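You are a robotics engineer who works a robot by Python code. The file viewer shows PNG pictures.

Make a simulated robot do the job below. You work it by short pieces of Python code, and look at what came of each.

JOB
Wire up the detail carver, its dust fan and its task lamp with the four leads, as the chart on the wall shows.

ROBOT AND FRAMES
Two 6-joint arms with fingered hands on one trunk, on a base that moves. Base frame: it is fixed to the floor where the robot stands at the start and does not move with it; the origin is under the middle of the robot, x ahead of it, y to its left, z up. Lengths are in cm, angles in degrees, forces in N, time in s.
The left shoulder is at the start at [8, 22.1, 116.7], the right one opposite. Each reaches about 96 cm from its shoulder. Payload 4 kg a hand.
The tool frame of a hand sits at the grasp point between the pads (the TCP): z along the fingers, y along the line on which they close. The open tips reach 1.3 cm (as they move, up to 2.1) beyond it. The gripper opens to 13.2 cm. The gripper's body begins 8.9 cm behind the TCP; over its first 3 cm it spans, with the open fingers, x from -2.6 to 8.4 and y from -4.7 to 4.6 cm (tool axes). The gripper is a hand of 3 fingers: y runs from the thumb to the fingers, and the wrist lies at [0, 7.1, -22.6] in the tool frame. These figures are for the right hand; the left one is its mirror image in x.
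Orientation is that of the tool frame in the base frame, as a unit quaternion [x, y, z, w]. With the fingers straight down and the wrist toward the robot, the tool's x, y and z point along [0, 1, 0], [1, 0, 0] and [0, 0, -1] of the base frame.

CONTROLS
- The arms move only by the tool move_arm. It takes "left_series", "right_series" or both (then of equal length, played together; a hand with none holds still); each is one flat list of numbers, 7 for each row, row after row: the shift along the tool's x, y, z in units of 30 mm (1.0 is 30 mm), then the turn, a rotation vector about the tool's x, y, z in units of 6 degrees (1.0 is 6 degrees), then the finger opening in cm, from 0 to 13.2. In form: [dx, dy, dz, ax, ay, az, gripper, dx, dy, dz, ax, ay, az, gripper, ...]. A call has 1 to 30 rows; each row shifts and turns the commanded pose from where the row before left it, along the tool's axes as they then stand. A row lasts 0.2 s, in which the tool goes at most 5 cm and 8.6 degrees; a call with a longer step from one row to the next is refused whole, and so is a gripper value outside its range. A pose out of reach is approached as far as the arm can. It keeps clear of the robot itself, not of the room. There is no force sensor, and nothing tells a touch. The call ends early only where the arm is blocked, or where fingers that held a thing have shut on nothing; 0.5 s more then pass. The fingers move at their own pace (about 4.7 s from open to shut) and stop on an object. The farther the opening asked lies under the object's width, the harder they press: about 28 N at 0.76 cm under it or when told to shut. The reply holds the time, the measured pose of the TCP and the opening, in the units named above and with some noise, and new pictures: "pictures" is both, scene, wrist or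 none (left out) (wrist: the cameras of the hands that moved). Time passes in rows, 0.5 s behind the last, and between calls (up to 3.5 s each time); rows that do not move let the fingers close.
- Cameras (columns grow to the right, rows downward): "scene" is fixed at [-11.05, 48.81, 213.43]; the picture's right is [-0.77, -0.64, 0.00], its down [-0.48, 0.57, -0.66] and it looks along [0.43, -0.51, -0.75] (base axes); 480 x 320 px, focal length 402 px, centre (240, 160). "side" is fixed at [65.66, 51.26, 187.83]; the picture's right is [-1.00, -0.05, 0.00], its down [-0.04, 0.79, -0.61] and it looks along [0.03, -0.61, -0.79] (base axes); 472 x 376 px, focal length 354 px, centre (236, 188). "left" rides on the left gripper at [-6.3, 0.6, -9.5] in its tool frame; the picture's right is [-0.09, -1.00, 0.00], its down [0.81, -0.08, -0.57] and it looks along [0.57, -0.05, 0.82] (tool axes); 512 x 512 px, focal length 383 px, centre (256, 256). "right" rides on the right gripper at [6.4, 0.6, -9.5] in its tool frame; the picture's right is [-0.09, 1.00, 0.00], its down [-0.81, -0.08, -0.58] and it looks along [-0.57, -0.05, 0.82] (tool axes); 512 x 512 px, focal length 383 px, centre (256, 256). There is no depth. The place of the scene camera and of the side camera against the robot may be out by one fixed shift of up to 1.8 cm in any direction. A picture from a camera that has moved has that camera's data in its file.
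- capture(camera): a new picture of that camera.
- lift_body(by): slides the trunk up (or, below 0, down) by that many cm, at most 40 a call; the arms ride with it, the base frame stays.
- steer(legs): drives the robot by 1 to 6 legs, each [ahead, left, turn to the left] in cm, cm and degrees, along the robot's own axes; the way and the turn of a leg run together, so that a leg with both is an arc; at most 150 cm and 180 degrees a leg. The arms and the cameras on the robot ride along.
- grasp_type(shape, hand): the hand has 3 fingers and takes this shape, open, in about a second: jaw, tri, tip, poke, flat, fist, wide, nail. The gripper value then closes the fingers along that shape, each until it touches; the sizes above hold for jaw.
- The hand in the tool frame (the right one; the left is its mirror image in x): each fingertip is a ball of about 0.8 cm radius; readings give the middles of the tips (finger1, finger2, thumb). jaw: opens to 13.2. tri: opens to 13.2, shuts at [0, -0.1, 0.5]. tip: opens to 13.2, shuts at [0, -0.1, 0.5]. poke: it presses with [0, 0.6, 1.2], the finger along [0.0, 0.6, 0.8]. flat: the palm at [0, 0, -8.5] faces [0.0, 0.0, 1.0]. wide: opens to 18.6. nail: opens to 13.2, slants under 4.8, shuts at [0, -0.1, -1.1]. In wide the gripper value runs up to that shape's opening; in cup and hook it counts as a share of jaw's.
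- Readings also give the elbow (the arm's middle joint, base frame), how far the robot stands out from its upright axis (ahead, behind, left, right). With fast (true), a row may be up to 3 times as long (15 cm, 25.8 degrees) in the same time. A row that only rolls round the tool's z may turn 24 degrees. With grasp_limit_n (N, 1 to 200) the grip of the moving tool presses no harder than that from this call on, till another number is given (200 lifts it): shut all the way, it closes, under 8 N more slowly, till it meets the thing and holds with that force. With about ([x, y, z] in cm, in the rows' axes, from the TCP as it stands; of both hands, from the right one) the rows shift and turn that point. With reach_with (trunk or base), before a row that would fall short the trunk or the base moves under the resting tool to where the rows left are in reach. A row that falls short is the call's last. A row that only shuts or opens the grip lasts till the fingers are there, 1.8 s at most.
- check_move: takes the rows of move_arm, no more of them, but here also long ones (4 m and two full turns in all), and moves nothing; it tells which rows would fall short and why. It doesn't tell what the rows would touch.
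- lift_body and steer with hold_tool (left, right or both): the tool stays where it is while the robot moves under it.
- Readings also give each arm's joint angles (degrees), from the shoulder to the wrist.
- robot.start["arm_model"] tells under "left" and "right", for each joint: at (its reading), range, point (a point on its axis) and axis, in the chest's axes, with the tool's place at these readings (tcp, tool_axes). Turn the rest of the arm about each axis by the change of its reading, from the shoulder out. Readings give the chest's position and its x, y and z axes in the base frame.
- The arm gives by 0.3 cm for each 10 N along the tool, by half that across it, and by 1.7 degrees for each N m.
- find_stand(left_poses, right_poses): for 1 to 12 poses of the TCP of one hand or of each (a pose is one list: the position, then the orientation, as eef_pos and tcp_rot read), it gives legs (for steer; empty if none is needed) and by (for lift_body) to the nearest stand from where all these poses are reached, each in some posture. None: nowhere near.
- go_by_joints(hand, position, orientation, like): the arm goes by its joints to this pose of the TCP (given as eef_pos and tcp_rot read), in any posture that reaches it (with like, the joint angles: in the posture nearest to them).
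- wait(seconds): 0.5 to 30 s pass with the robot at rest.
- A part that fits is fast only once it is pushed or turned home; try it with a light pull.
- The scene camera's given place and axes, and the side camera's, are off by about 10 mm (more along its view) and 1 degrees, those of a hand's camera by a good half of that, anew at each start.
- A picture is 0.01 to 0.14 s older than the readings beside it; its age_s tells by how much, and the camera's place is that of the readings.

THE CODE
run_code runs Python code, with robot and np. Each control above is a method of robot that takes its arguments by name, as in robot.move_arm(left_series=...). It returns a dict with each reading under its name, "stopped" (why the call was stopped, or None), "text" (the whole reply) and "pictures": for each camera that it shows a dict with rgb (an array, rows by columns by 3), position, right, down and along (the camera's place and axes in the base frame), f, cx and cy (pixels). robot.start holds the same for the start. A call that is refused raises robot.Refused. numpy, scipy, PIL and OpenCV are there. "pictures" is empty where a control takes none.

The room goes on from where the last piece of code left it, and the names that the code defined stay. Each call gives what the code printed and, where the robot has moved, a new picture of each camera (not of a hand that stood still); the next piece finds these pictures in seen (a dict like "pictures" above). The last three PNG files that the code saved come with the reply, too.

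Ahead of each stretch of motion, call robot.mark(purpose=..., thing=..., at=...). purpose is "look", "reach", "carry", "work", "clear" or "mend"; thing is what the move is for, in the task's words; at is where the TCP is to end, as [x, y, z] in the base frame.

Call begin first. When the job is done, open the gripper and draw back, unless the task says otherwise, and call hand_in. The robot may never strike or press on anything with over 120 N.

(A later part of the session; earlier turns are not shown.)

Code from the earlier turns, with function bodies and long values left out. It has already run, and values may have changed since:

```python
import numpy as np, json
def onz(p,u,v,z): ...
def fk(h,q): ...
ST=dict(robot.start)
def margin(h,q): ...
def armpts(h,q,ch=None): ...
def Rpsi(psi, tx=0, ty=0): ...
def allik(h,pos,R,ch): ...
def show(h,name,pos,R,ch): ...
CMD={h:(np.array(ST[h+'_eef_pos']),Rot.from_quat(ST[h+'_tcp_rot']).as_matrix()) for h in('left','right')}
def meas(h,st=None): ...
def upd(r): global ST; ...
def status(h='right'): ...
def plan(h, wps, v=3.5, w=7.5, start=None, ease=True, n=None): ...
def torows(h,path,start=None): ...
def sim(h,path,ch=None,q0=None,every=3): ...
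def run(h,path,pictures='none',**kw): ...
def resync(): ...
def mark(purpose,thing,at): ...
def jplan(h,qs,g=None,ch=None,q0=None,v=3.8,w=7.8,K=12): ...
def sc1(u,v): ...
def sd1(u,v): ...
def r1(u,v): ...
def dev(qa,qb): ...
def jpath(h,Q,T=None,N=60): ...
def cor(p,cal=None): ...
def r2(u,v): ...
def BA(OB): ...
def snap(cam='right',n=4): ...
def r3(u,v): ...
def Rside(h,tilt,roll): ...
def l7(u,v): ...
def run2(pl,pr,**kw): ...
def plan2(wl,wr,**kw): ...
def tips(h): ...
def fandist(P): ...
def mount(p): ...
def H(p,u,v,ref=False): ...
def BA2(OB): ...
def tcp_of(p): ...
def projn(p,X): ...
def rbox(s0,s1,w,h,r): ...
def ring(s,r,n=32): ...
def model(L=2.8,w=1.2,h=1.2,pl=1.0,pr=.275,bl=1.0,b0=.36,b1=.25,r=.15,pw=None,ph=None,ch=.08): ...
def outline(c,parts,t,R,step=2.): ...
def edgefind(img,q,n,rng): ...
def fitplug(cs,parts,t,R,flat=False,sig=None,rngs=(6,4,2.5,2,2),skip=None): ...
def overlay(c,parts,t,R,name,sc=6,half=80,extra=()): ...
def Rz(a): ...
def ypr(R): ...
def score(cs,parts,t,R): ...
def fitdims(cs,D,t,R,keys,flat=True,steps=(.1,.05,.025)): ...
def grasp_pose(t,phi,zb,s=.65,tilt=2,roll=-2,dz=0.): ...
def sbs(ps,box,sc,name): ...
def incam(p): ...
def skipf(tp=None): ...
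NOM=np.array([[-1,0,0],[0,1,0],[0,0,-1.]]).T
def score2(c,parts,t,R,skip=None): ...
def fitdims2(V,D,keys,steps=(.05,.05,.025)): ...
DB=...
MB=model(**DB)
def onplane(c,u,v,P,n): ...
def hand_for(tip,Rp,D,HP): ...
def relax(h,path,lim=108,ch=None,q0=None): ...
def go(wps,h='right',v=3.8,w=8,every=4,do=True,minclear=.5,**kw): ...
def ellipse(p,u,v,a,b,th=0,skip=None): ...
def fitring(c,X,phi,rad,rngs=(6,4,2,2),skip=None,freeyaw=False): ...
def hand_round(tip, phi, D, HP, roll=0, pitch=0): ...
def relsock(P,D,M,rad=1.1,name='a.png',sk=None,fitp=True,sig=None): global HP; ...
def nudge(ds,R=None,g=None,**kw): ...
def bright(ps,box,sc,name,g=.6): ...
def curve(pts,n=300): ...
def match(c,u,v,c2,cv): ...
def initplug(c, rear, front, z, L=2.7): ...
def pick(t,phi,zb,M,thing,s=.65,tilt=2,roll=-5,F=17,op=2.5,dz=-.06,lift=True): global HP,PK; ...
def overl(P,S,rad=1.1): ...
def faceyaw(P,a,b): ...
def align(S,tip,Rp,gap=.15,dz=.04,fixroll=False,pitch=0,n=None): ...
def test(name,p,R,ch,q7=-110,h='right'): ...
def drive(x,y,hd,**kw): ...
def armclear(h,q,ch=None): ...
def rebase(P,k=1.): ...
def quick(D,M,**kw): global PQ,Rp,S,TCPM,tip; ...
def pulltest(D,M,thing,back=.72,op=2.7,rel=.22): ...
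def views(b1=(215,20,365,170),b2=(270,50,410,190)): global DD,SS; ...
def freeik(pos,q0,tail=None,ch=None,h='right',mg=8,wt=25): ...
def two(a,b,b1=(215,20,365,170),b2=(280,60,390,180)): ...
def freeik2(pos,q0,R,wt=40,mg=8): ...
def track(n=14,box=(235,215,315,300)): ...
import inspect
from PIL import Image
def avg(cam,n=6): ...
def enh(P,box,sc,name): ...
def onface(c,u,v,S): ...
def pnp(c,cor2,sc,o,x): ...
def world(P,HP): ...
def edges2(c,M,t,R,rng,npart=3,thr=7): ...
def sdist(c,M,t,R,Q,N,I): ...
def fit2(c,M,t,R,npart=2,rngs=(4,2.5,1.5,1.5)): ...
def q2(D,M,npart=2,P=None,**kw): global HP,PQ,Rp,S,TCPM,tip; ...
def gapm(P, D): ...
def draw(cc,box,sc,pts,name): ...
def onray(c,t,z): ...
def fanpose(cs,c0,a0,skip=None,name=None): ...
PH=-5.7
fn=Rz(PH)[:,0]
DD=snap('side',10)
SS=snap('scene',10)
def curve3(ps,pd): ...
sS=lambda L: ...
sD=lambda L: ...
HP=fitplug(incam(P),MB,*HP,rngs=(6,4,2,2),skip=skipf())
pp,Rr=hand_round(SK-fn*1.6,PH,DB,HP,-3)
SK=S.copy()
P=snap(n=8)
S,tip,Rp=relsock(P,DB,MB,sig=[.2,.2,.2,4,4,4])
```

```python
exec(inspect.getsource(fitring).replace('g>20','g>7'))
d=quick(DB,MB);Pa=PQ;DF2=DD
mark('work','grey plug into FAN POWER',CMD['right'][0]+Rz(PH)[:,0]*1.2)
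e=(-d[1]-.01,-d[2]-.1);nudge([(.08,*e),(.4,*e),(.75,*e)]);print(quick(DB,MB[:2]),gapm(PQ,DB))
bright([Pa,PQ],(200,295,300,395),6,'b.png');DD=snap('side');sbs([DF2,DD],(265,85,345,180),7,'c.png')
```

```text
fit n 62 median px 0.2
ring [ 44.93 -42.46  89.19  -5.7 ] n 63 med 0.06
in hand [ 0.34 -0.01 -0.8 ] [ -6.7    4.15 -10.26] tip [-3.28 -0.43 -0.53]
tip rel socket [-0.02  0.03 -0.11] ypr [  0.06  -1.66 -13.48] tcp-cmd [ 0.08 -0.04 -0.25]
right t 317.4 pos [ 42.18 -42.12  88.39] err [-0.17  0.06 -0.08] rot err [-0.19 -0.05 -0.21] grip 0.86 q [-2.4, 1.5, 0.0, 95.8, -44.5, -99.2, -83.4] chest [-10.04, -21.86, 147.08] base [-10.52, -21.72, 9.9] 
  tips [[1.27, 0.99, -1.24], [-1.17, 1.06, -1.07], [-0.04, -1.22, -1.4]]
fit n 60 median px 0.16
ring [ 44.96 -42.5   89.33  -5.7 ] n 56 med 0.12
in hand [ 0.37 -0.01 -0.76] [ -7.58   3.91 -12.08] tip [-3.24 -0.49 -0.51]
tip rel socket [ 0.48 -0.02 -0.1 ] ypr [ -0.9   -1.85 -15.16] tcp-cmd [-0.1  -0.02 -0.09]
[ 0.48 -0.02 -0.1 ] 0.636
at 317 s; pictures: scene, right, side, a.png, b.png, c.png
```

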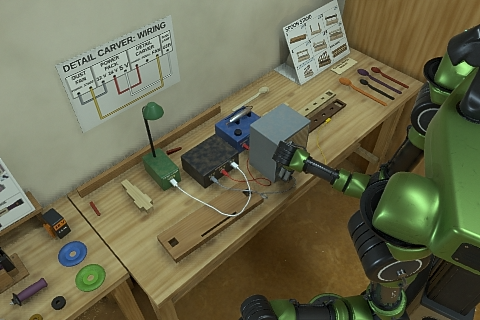

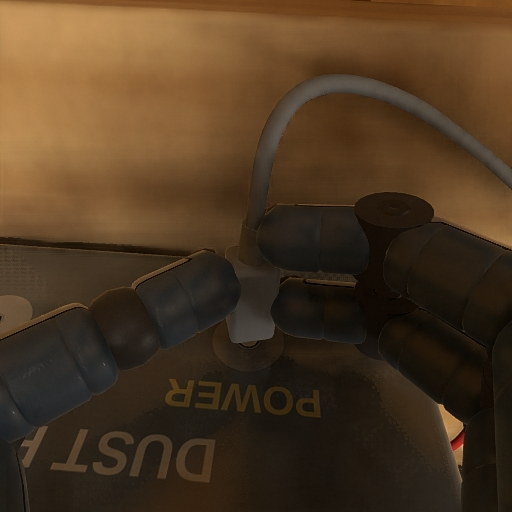

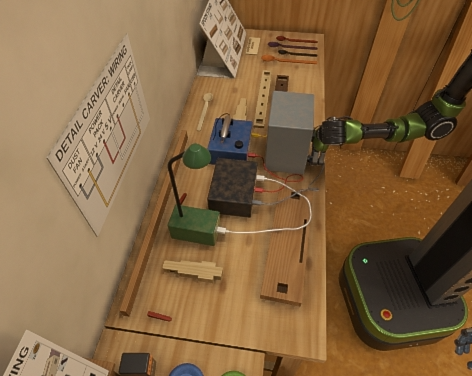

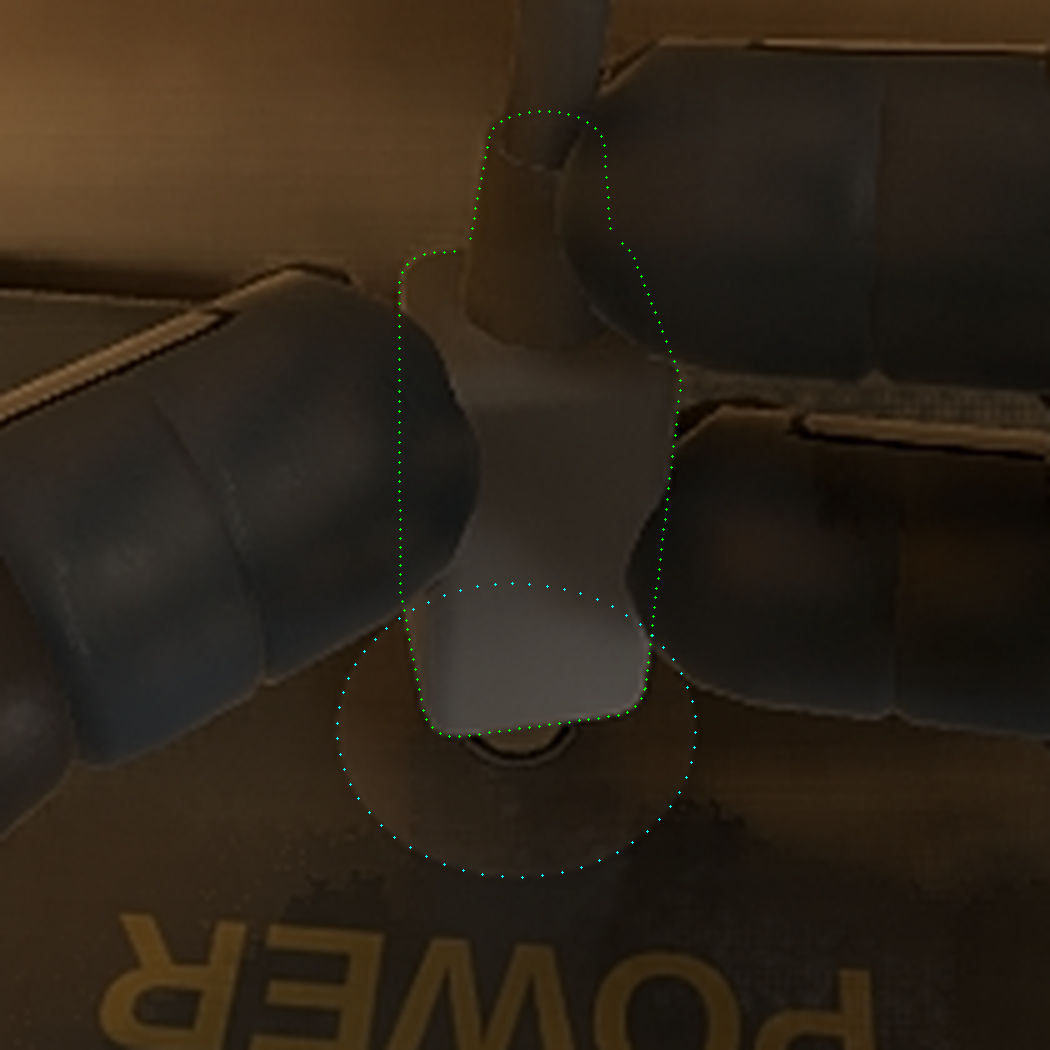

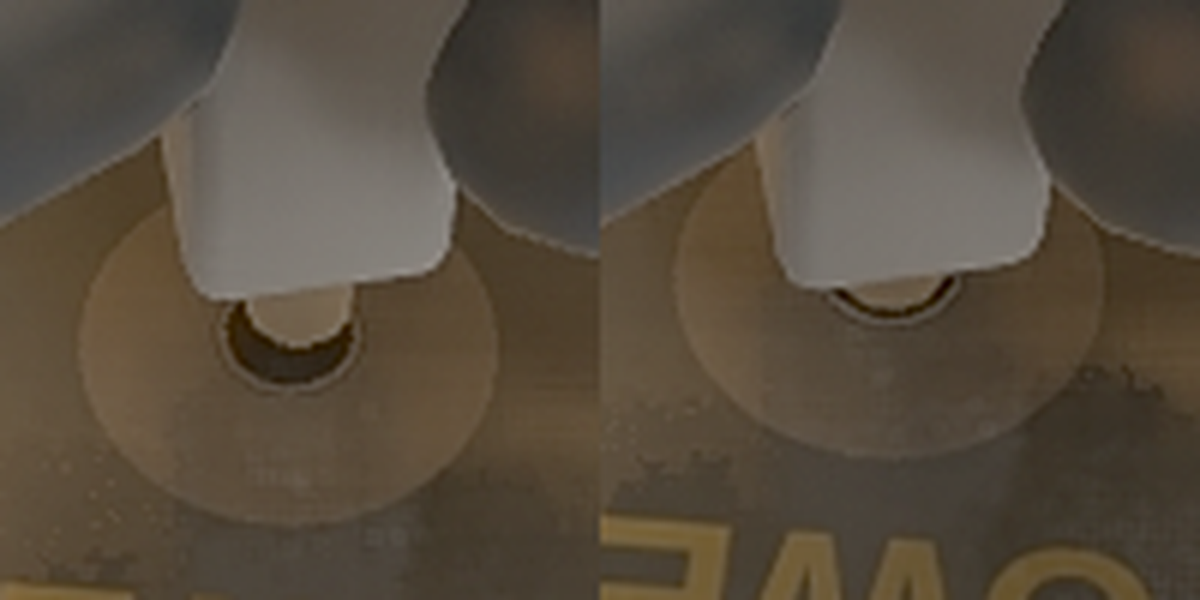

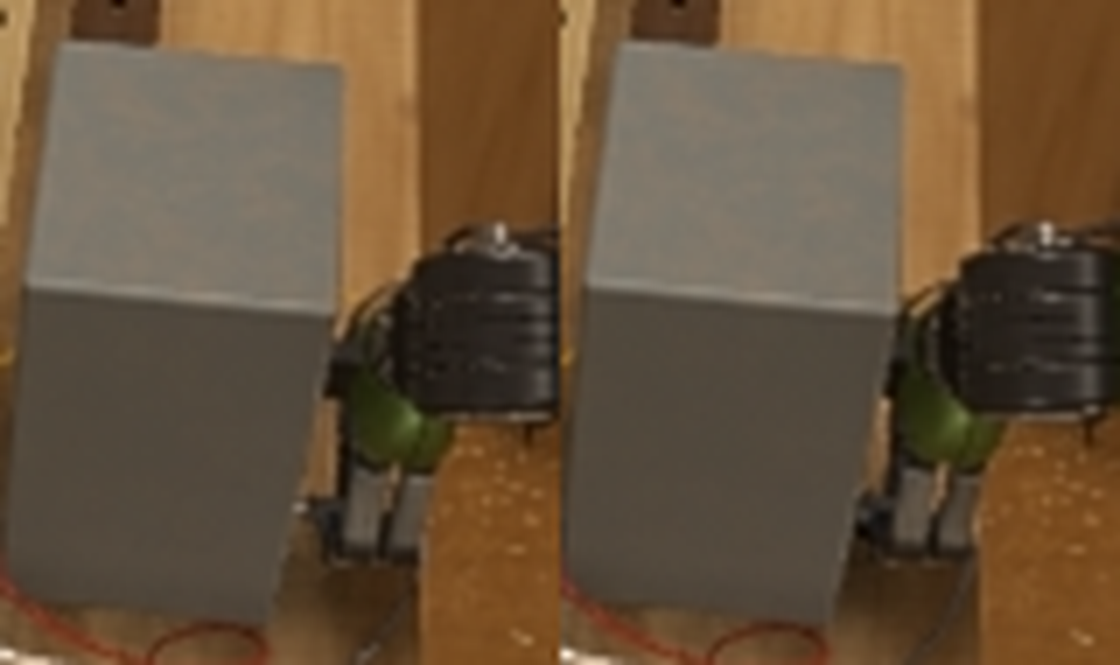

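```python
nudge([(.38,0,0),(.74,0,0),(1.05,0,0)]);print(quick(DB,MB[:2]),gapm(PQ,DB))
DD=snap('side');sbs([DF2,DD],(265,85,345,180),7,'c.png')
```

```text
right t 318.2 pos [ 42.89 -42.38  88.33] err [-0.51 -0.1  -0.14] rot err [-0.18  0.29 -0.34] grip 0.87 q [-1.9, 2.6, 0.0, 94.5, -44.5, -98.9, -83.6] chest [-10.08, -21.75, 147.13] base [-10.53, -21.72, 9.9] 
  tips [[1.27, 0.99, -1.24], [-1.17, 1.06, -1.07], [-0.04, -1.22, -1.4]]
fit n 50 median px 0.16
ring [ 45.02 -42.52  89.17  -5.7 ] n 39 med 0.09
in hand [ 0.44 -0.   -0.74] [ -6.85   3.34 -12.18] tip [-3.18 -0.44 -0.52]
tip rel socket [ 1.03 -0.02 -0.05] ypr [ -0.07  -2.3  -15.42] tcp-cmd [-0.47 -0.08 -0.2 ]
[ 1.03 -0.02 -0.05] 0.032
at 318 s; pictures: scene, right, side, a.png, c.png
```

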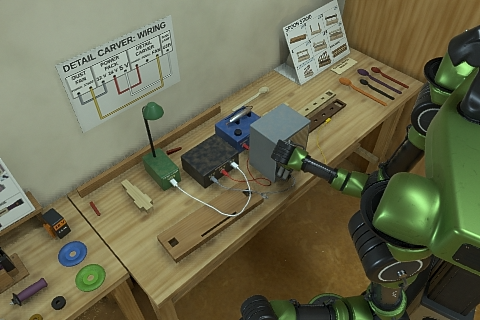

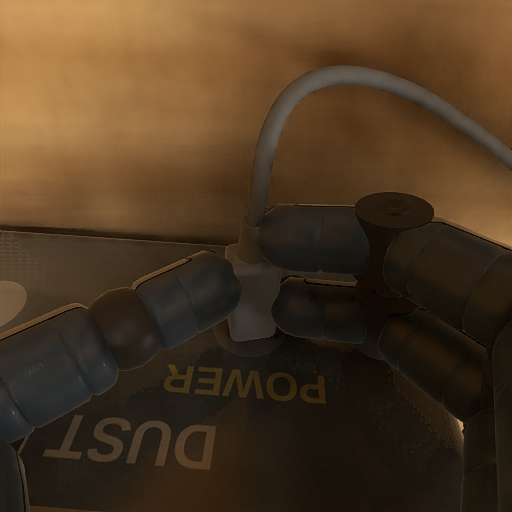

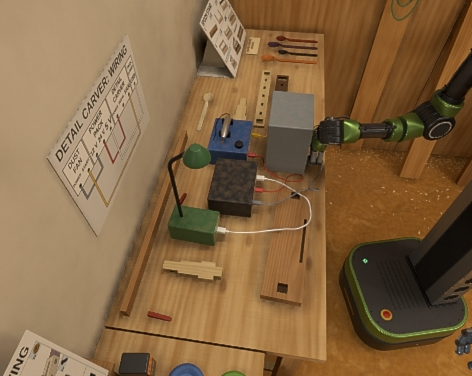

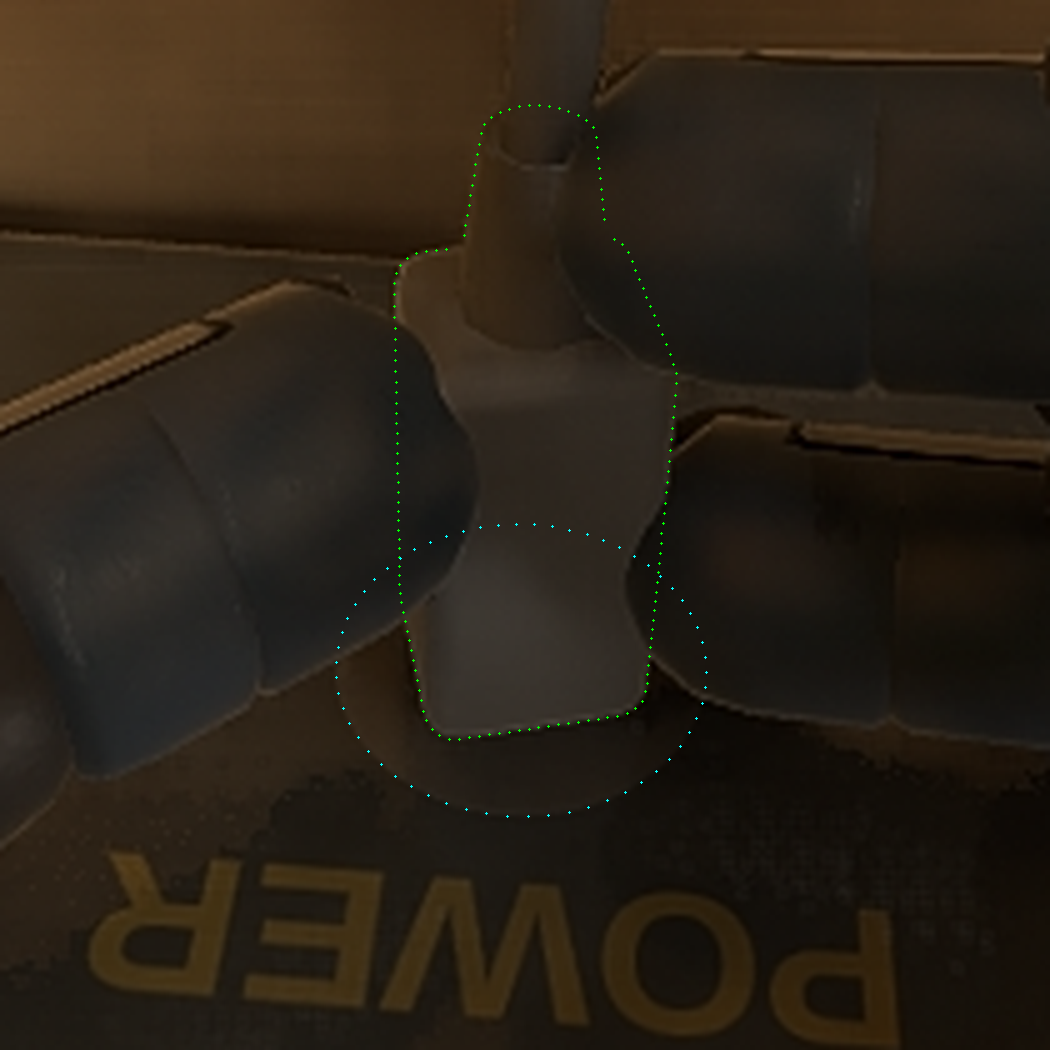

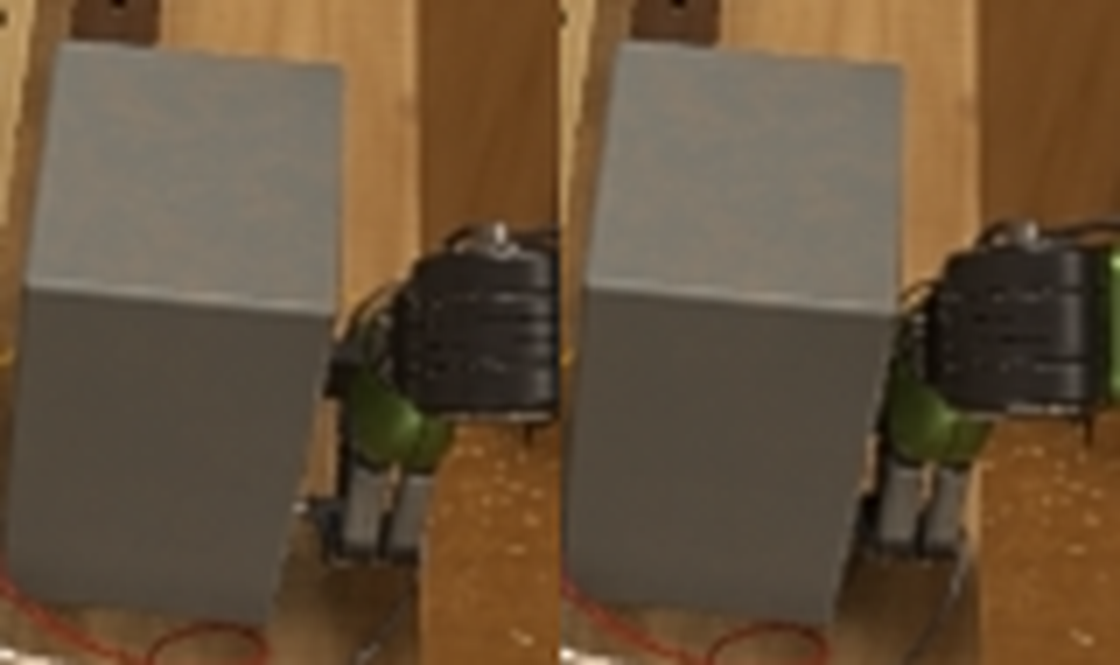

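```python
nudge([(.15,0,.04)]);print(quick(DB,MB[:2]),gapm(PQ,DB))
print(pulltest(DB,MB[:2],'grey plug in FAN POWER',back=.88,op=2.4,rel=.15))
print(quick(DB,MB[:2],name='d.png'),gapm(PQ,DB));views((240,60,360,210),(280,80,380,190));Image.open('d.png').save('a.png')
```

```text
right t 318.6 pos [ 42.91 -42.39  88.33] err [-0.64 -0.1  -0.18] rot err [-0.07  0.07 -0.33] grip 0.87 q [-1.9, 2.7, 0.0, 94.3, -44.5, -98.8, -83.6] chest [-10.25, -21.88, 147.12] base [-10.53, -21.72, 9.9] 
  tips [[1.27, 0.99, -1.24], [-1.17, 1.06, -1.07], [-0.04, -1.22, -1.4]]
fit n 52 median px 0.21
ring [ 45.03 -42.52  89.17  -5.7 ] n 39 med 0.08
in hand [ 0.47  0.02 -0.74] [ -7.43   3.22 -12.62] tip [-3.15 -0.45 -0.54]
tip rel socket [ 1.01 -0.03 -0.03] ypr [ -0.63  -2.49 -15.81] tcp-cmd [-0.6  -0.08 -0.23]
[ 1.01 -0.03 -0.03] 0.027
right t 319.3 pos [ 42.69 -42.24  88.44] err [ 0.02 -0.03 -0.07] rot err [-0.18 -0.05 -0.33] grip 0.86 q [-2.1, 2.1, 0.0, 95.2, -44.5, -98.8, -83.5] chest [-9.93, -21.76, 147.1] base [-10.49, -21.72, 9.9] 
  tips [[1.27, 0.99, -1.24], [-1.17, 1.06, -1.07], [-0.04, -1.22, -1.4]]
fit n 54 median px 0.15
ring [ 44.99 -42.45  89.2   -5.7 ] n 40 med 0.1
in hand [ 0.42  0.03 -0.78] [ -7.73   3.99 -13.15] tip [-3.18 -0.46 -0.52]
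tip rel socket [ 0.93 -0.04  0.01] ypr [ -1.03  -1.85 -16.27] tcp-cmd [ 0.11 -0.01 -0.16]
depth 0.9798271841754 0.9364681701220378
right t 320.3 pos [ 42.91 -42.39  88.47] err [ 0.09 -0.17 -0.04] rot err [-0.18 -0.05 -0.33] grip 2.42 q [-2.0, 2.4, 0.0, 95.0, -44.5, -98.9, -83.6] chest [-9.9, -21.75, 147.1] base [-10.51, -21.72, 9.9] 
  tips [[1.21, 1.96, -1.06], [-1.22, 2.0, -1.09], [0.07, -2.21, -1.21]]
True
fit n 130 median px 0.21
ring [ 44.91 -42.44  89.23  -5.7 ] n 62 med 0.07
in hand [ 0.67  0.03 -0.71] [ -7.14   3.67 -11.78] tip [-2.95 -0.43 -0.47]
tip rel socket [ 1.02 -0.02 -0.05] ypr [ -0.24  -2.07 -14.95] tcp-cmd [ 0.22  0.01 -0.11]
[ 1.02 -0.02 -0.05] 0.026
at 320 s; pictures: scene, right, side, b.png, c.png, a.png
```

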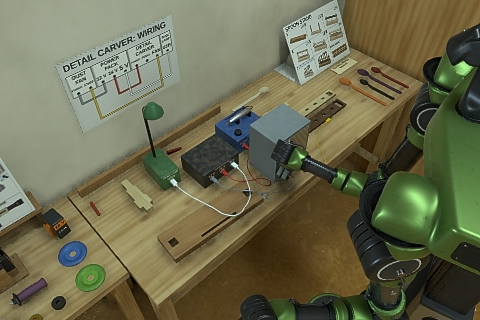

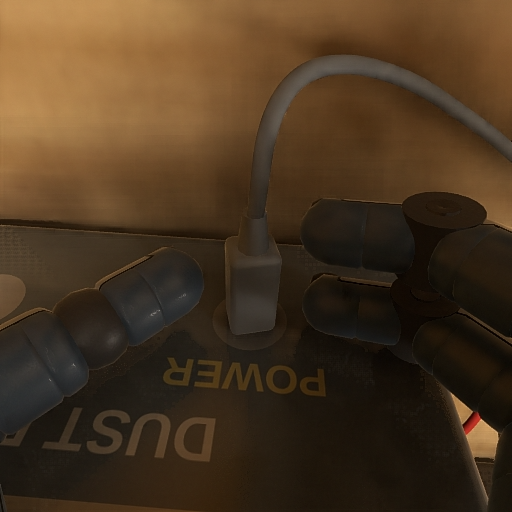

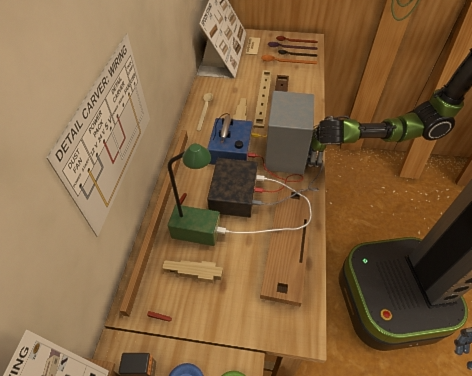

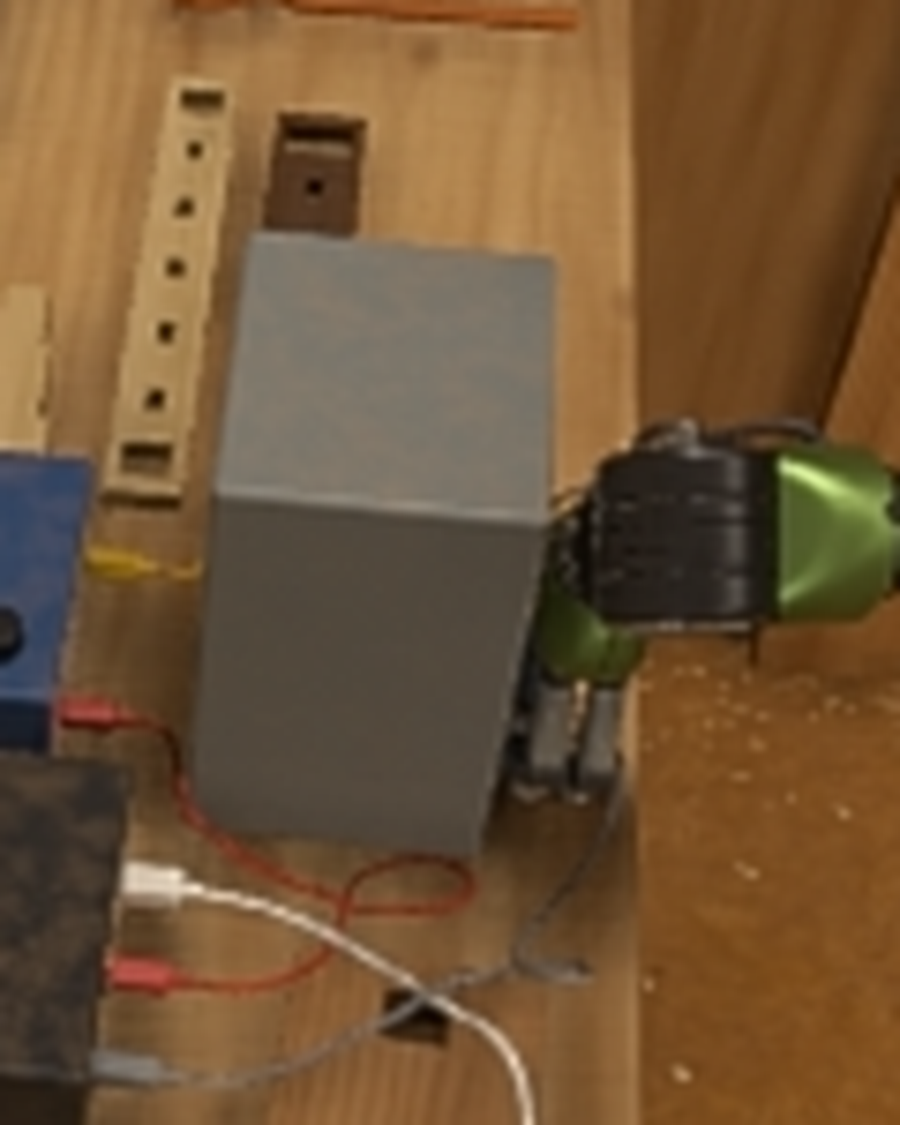

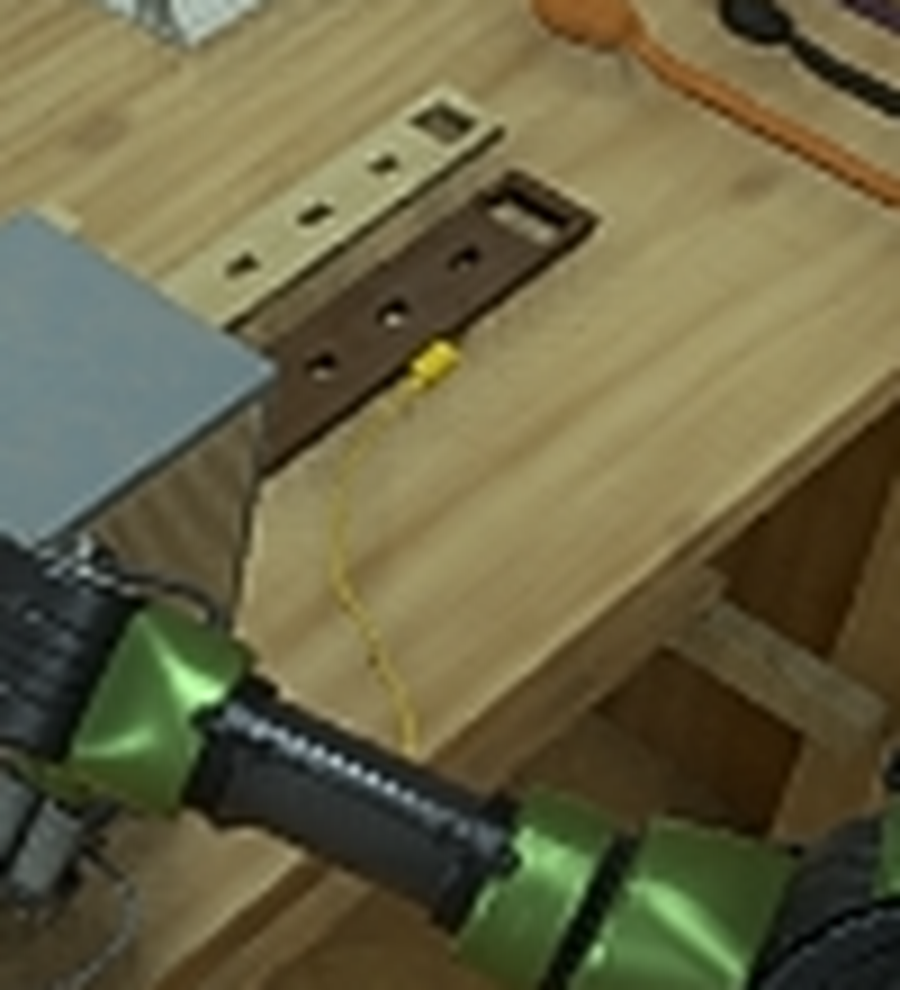

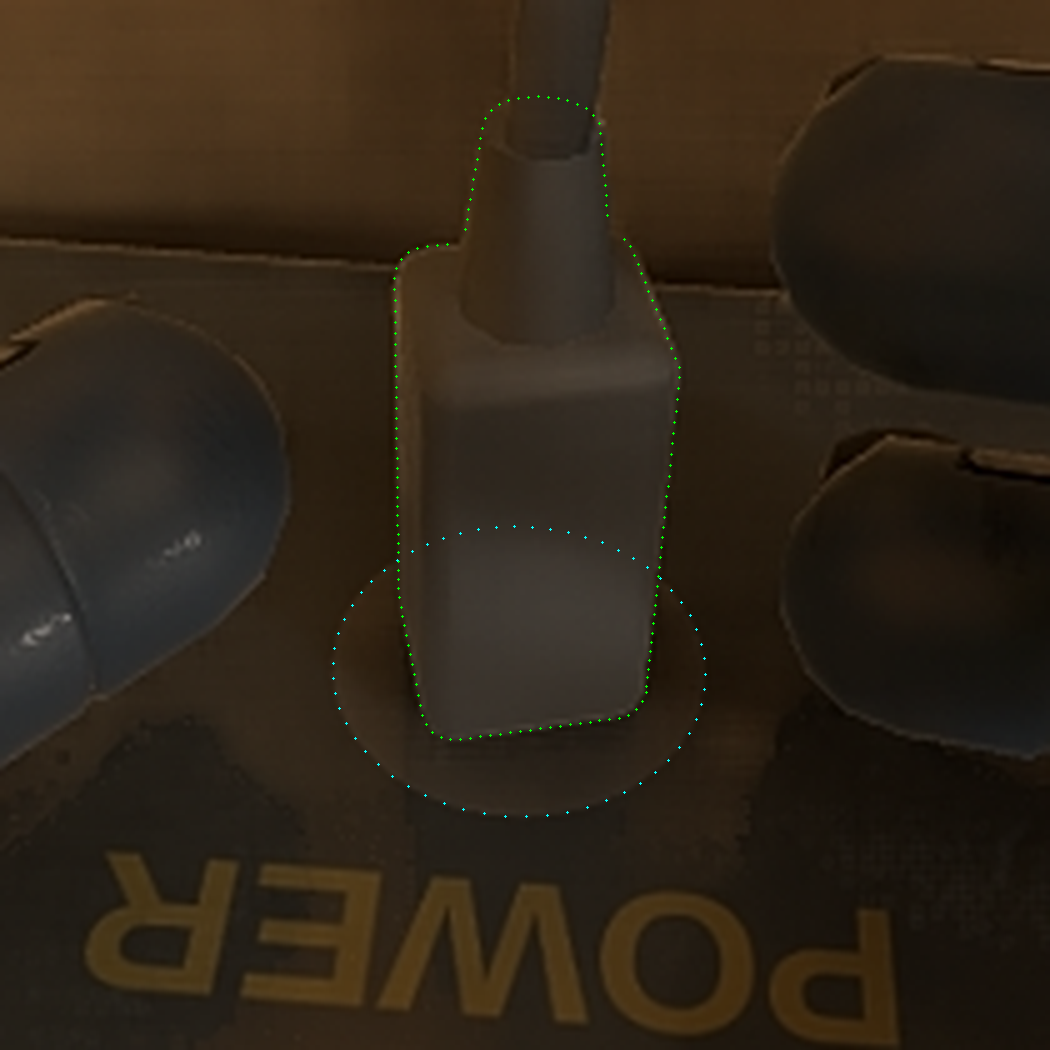

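```python
cs_=cor(SS)
for x,y,z in[(435,362,85.8),(375,420,85.3),(340,470,85.2),(335,540,85.2),(350,600,85.2),(385,680,85.2),(410,740,85.2),(265,480,85),(595,230,85),(425,755,85),(895,372,85)]: print((x,y),onz(cs_,280+x/9,80+y/9,z))
for pt,ph in(((45.5,-71,85.2),-60),((44,-69,85.2),-50),((42.5,-67.5,85.2),-45),((47,-75,85.2),-75),((42,-73,85.6),-60),((41,-71,85.6),-55),((40,-70,85.6),-45)):
    test(str((pt,ph)),*grasp_pose(pt,ph,84.95,0,7,-4),None)
```

```text
(435, 362) [ 49.38 -83.5   85.8 ]
(375, 420) [ 49.58 -78.26  85.3 ]
(340, 470) [ 48.95 -74.09  85.2 ]
(335, 540) [ 46.35 -69.71  85.2 ]
(350, 600) [ 43.48 -66.7   85.2 ]
(385, 680) [ 39.24 -63.29  85.2 ]
(410, 740) [ 36.21 -60.78  85.2 ]
(265, 480) [ 51.53 -71.2   85.  ]
(595, 230) [ 48.88 -98.96  85.  ]
(425, 755) [ 35.23 -60.61  85.  ]
(895, 372) [ 31.07 -99.18  85.  ]
   ((45.5, -71, 85.2), -60) [ 37.  25.   0.  59. -33. -99. -55.] e 0.0 m 16 fan 2.6
   ((44, -69, 85.2), -50) [ 35.  19.   0.  68. -35. -97. -64.] e 0.0 m 18 fan 1.1
   ((42.5, -67.5, 85.2), -45) [ 35.  15.   0.  75. -36. -96. -68.] e 0.0 m 19 fan -0.4
   ((47, -75, 85.2), -75) [ 40.  37.   0.  39. -29. -99. -41.] e 0.0 m 16 fan 5.6
   ((42, -73, 85.6), -60) [ 41.  21.   0.  65. -34. -99. -59.] e 0.0 m 16 fan 5.4
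   ((41, -71, 85.6), -55) [ 39.  17.   0.  72. -35. -99. -63.] e 0.0 m 16 fan 3.6
   ((40, -70, 85.6), -45) [ 39.  13.   0.  77. -36. -94. -72.] e 0.0 m 21 fan 2.4
at 320 s; pictures: none, as the robot has not moved
```

```python
Rk=Rpsi(80,-14,-8);TH=np.array([0,-3.05,-1.16]);atth=lambda X,R=Rk:np.array(X)-R@TH
test('rake0',atth((49.8,-72.5,85.8)),Rk,None);test('rake1',atth((37,-72,85.8)),Rk,None)
p0,R0_=CMD['right'];mark('reach','yellow lead, to draw its plug clear',atth((49.8,-72.5,85.8)))
go([(p0+[-.5,0,2.6],R0_,2.4),((38.5,-47,94),Rpsi(88,-6,-12),3.2),((38.5,-61,94.5),Rpsi(83,-11,-11),4.3),((45.5,-69,92),Rk,4.3),(atth((49.6,-72.5,90)),Rk,4.3)],minclear=-.3)
P=snap();Image.fromarray(P['rgb']).resize((1024,1024),Image.LANCZOS).save('a.png');views((240,60,360,210),(280,80,380,190))
```

```text
rake0 [  39.   24.    0.   63.  -24.  -73. -101.] e 0.0 m 42 fan 4.2
   rake1 [  47.    5.    0.   89.  -21.  -77. -111.] e 0.0 m 38 fan 8.0
0 [ 42.5 -42.2  90.5] [  -2.    2.    0.   98.  -45. -101.  -86.] e 0.0 m 14 elb [  7. -41. 110.] wr [ 40. -34. 112.]
4 [ 38.5 -53.8  94.4] [  23.   -6.    0.  115.  -30.  -94. -100.] e 0.0 m 21 elb [  2. -42. 109.] wr [ 34. -50. 117.]
8 [ 42.5 -67.4  93.2] [  41.   10.    0.   96.  -22.  -88. -111.] e 0.0 m 27 elb [ 10. -47. 111.] wr [ 39. -65. 116.]
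11 [ 50.3 -69.3  89.6] [  39.   23.    0.   72.  -23.  -80. -104.] e 0.0 m 35 elb [ 17. -51. 114.] wr [ 47. -67. 113.]
rows 12 margin 13.3 arm-fan 0.3 every row is in reach
right t 323.5 pos [ 50.31 -69.51  89.59] err [-0.01 -0.17 -0.03] rot err [-0.03 -0.05  0.08] grip 4.15 q [39.2, 22.2, 0.0, 72.8, -22.7, -80.3, -104.4] chest [-9.87, -21.8, 147.1] base [-10.52, -21.72, 9.9] 
  tips [[1.21, 2.92, -1.02], [-1.17, 2.93, -1.01], [-0.09, -2.99, -1.09]]
at 323 s; pictures: scene, right, side, a.png, b.png, c.png
```

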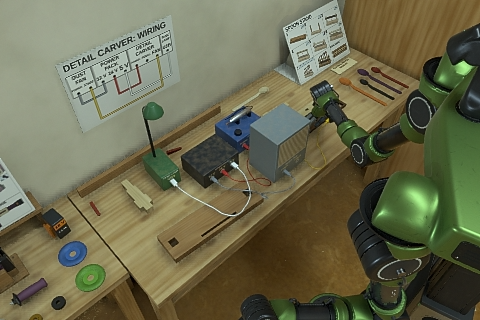

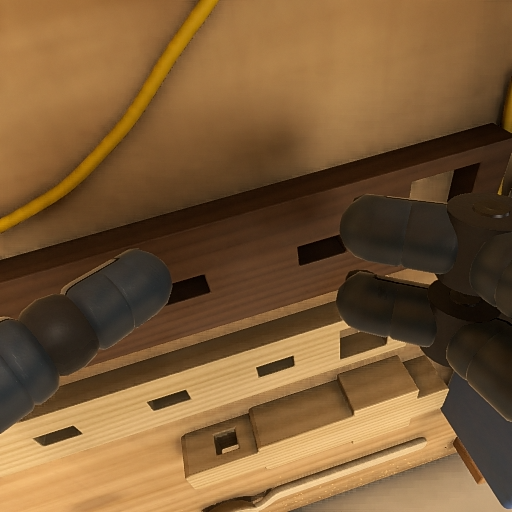

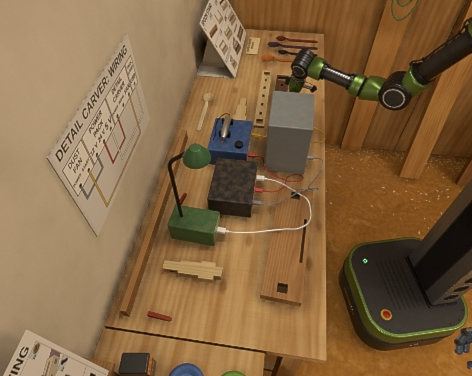

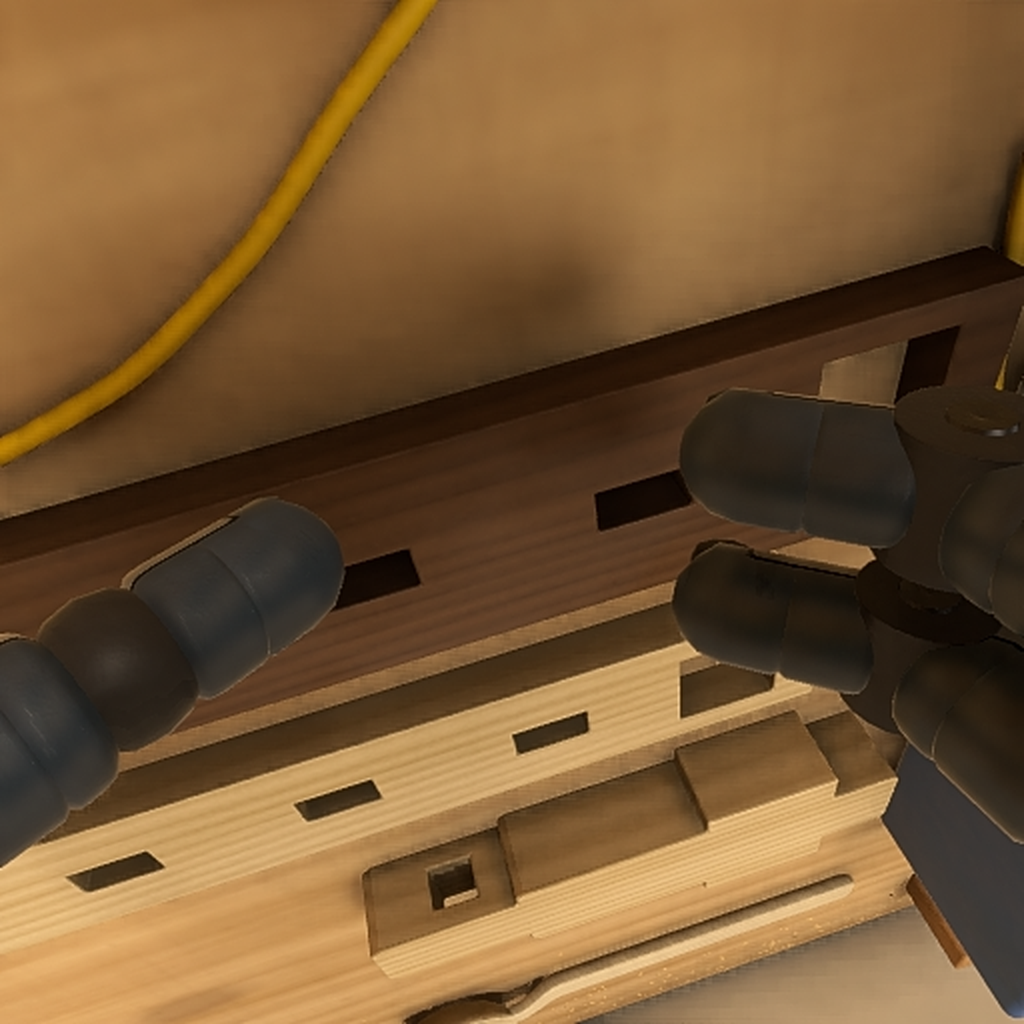

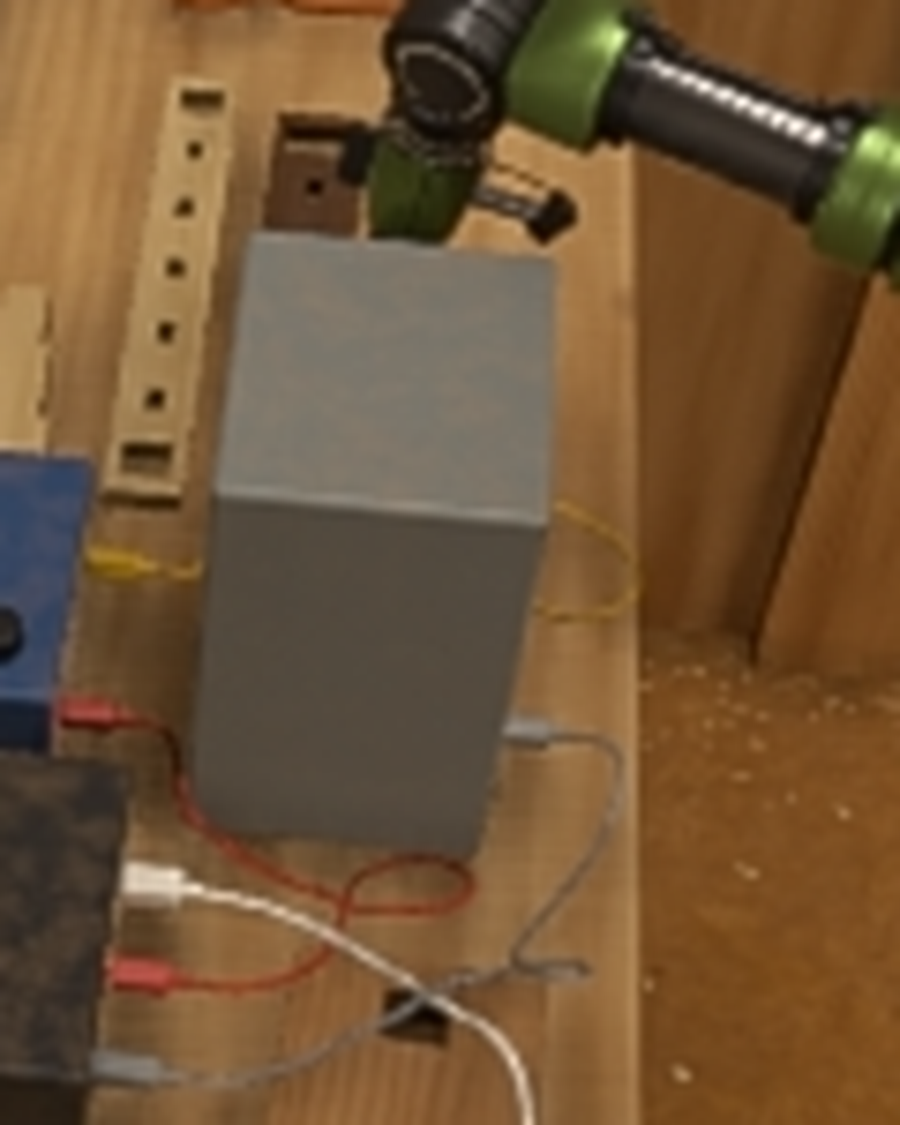

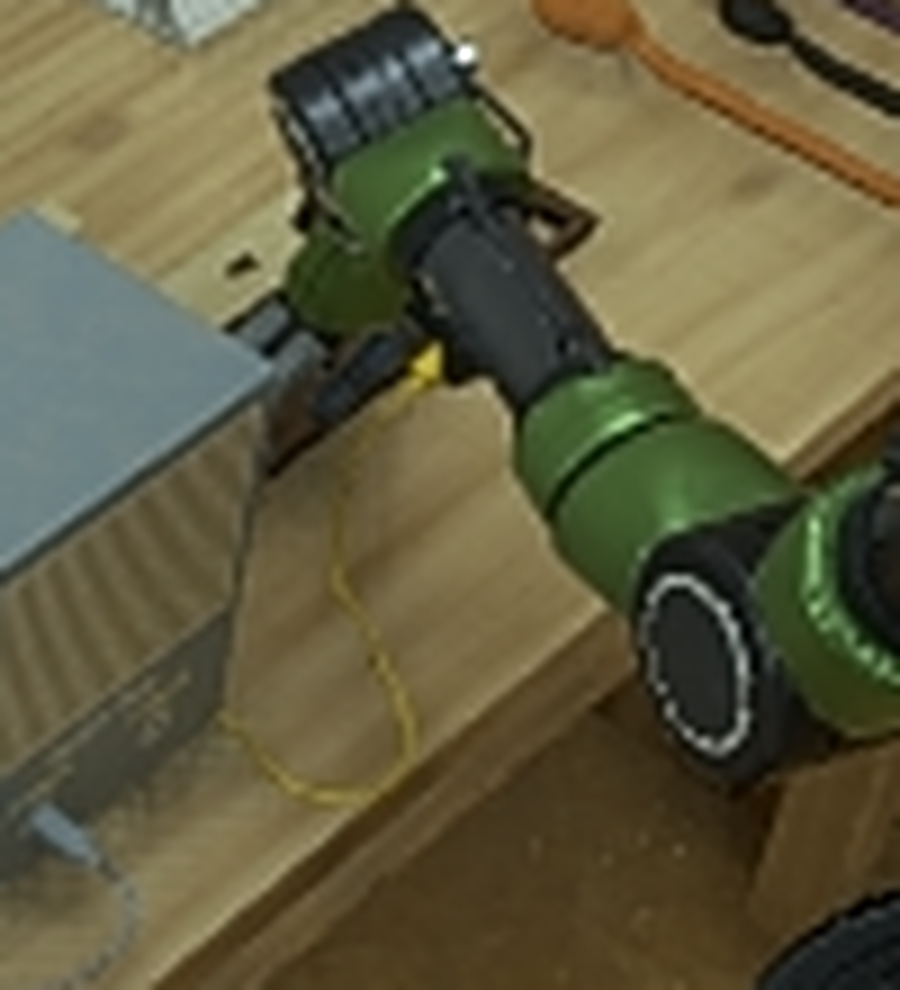

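```python
c=cor(P)
for x,y in[(2,451),(110,390),(190,320),(265,230),(330,130),(420,3)]: print('cord',onz(c,x/2,y/2,85.2))
for x,y in[(2,520),(300,438),(600,352),(985,246)]: print('edge',onz(c,x/2,y/2,84.95))
a=onz(c,150,219,84.95);print('top',onplane(c,150,478/2,a,Rz(-5.6)[:,0]))
Rk2=Rpsi(92,-14,-8);TH=np.array(ST['right_fingertips'][2]);pk=atth((49.7,-72.3,85.8),Rk2);print([pk+Rk2@x for x in ST['right_fingertips']]);test('r',pk,Rk2,None)
```

```text
cord [ 49.2  -77.31  85.2 ]
cord [ 48.85 -75.14  85.2 ]
cord [ 48.21 -73.35  85.2 ]
cord [ 47.3 -71.6  85.2]
cord [ 46.3 -70.1  85.2]
cord [ 45.22 -68.33  85.2 ]
edge [ 50.61 -78.43  84.95]
edge [ 51.2  -72.83  84.95]
edge [ 51.75 -66.8   84.95]
edge [ 52.62 -58.48  84.95]
top [ 51.19 -72.89  86.17]
[array([ 48.22, -66.55,  86.99]), array([ 50.58, -66.54,  87.3 ]), array([ 49.7, -72.3,  85.8])]
   r [  40.   22.    0.   66.  -20.  -69. -114.] e 0.0 m 46 fan 5.0
at 323 s; pictures: none, as the robot has not moved
```

```python
Rk2=Rpsi(87,-14,-8);mark('work','yellow lead, rake its plug clear',atth((39,-72,85.8),Rk2))
pr=plan('right',[(atth((49.6,-72.3,85.82),Rk2),Rk2)],v=1.6)
pr+=plan('right',[(atth((41.5,-72.3,85.82),Rk2),Rk2)],v=1.3,start=pr[-1][:2]);run('right',pr)
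P=snap();views((270,80,360,180),(280,80,380,190))
```

```text
right t 326.3 pos [ 41.98 -69.45  85.66] err [ 0.25 -0.31  0.18] rot err [-0.56 -0.08  0.23] grip 4.31 q [44.5, 10.5, 0.0, 82.7, -19.8, -73.8, -115.5] chest [-9.91, -21.75, 147.1] base [-10.52, -21.72, 9.9] 
  tips [[1.21, 2.92, -1.02], [-1.17, 2.93, -1.01], [0.03, -3.1, -1.26]]
at 326 s; pictures: scene, right, side, b.png, c.png
```

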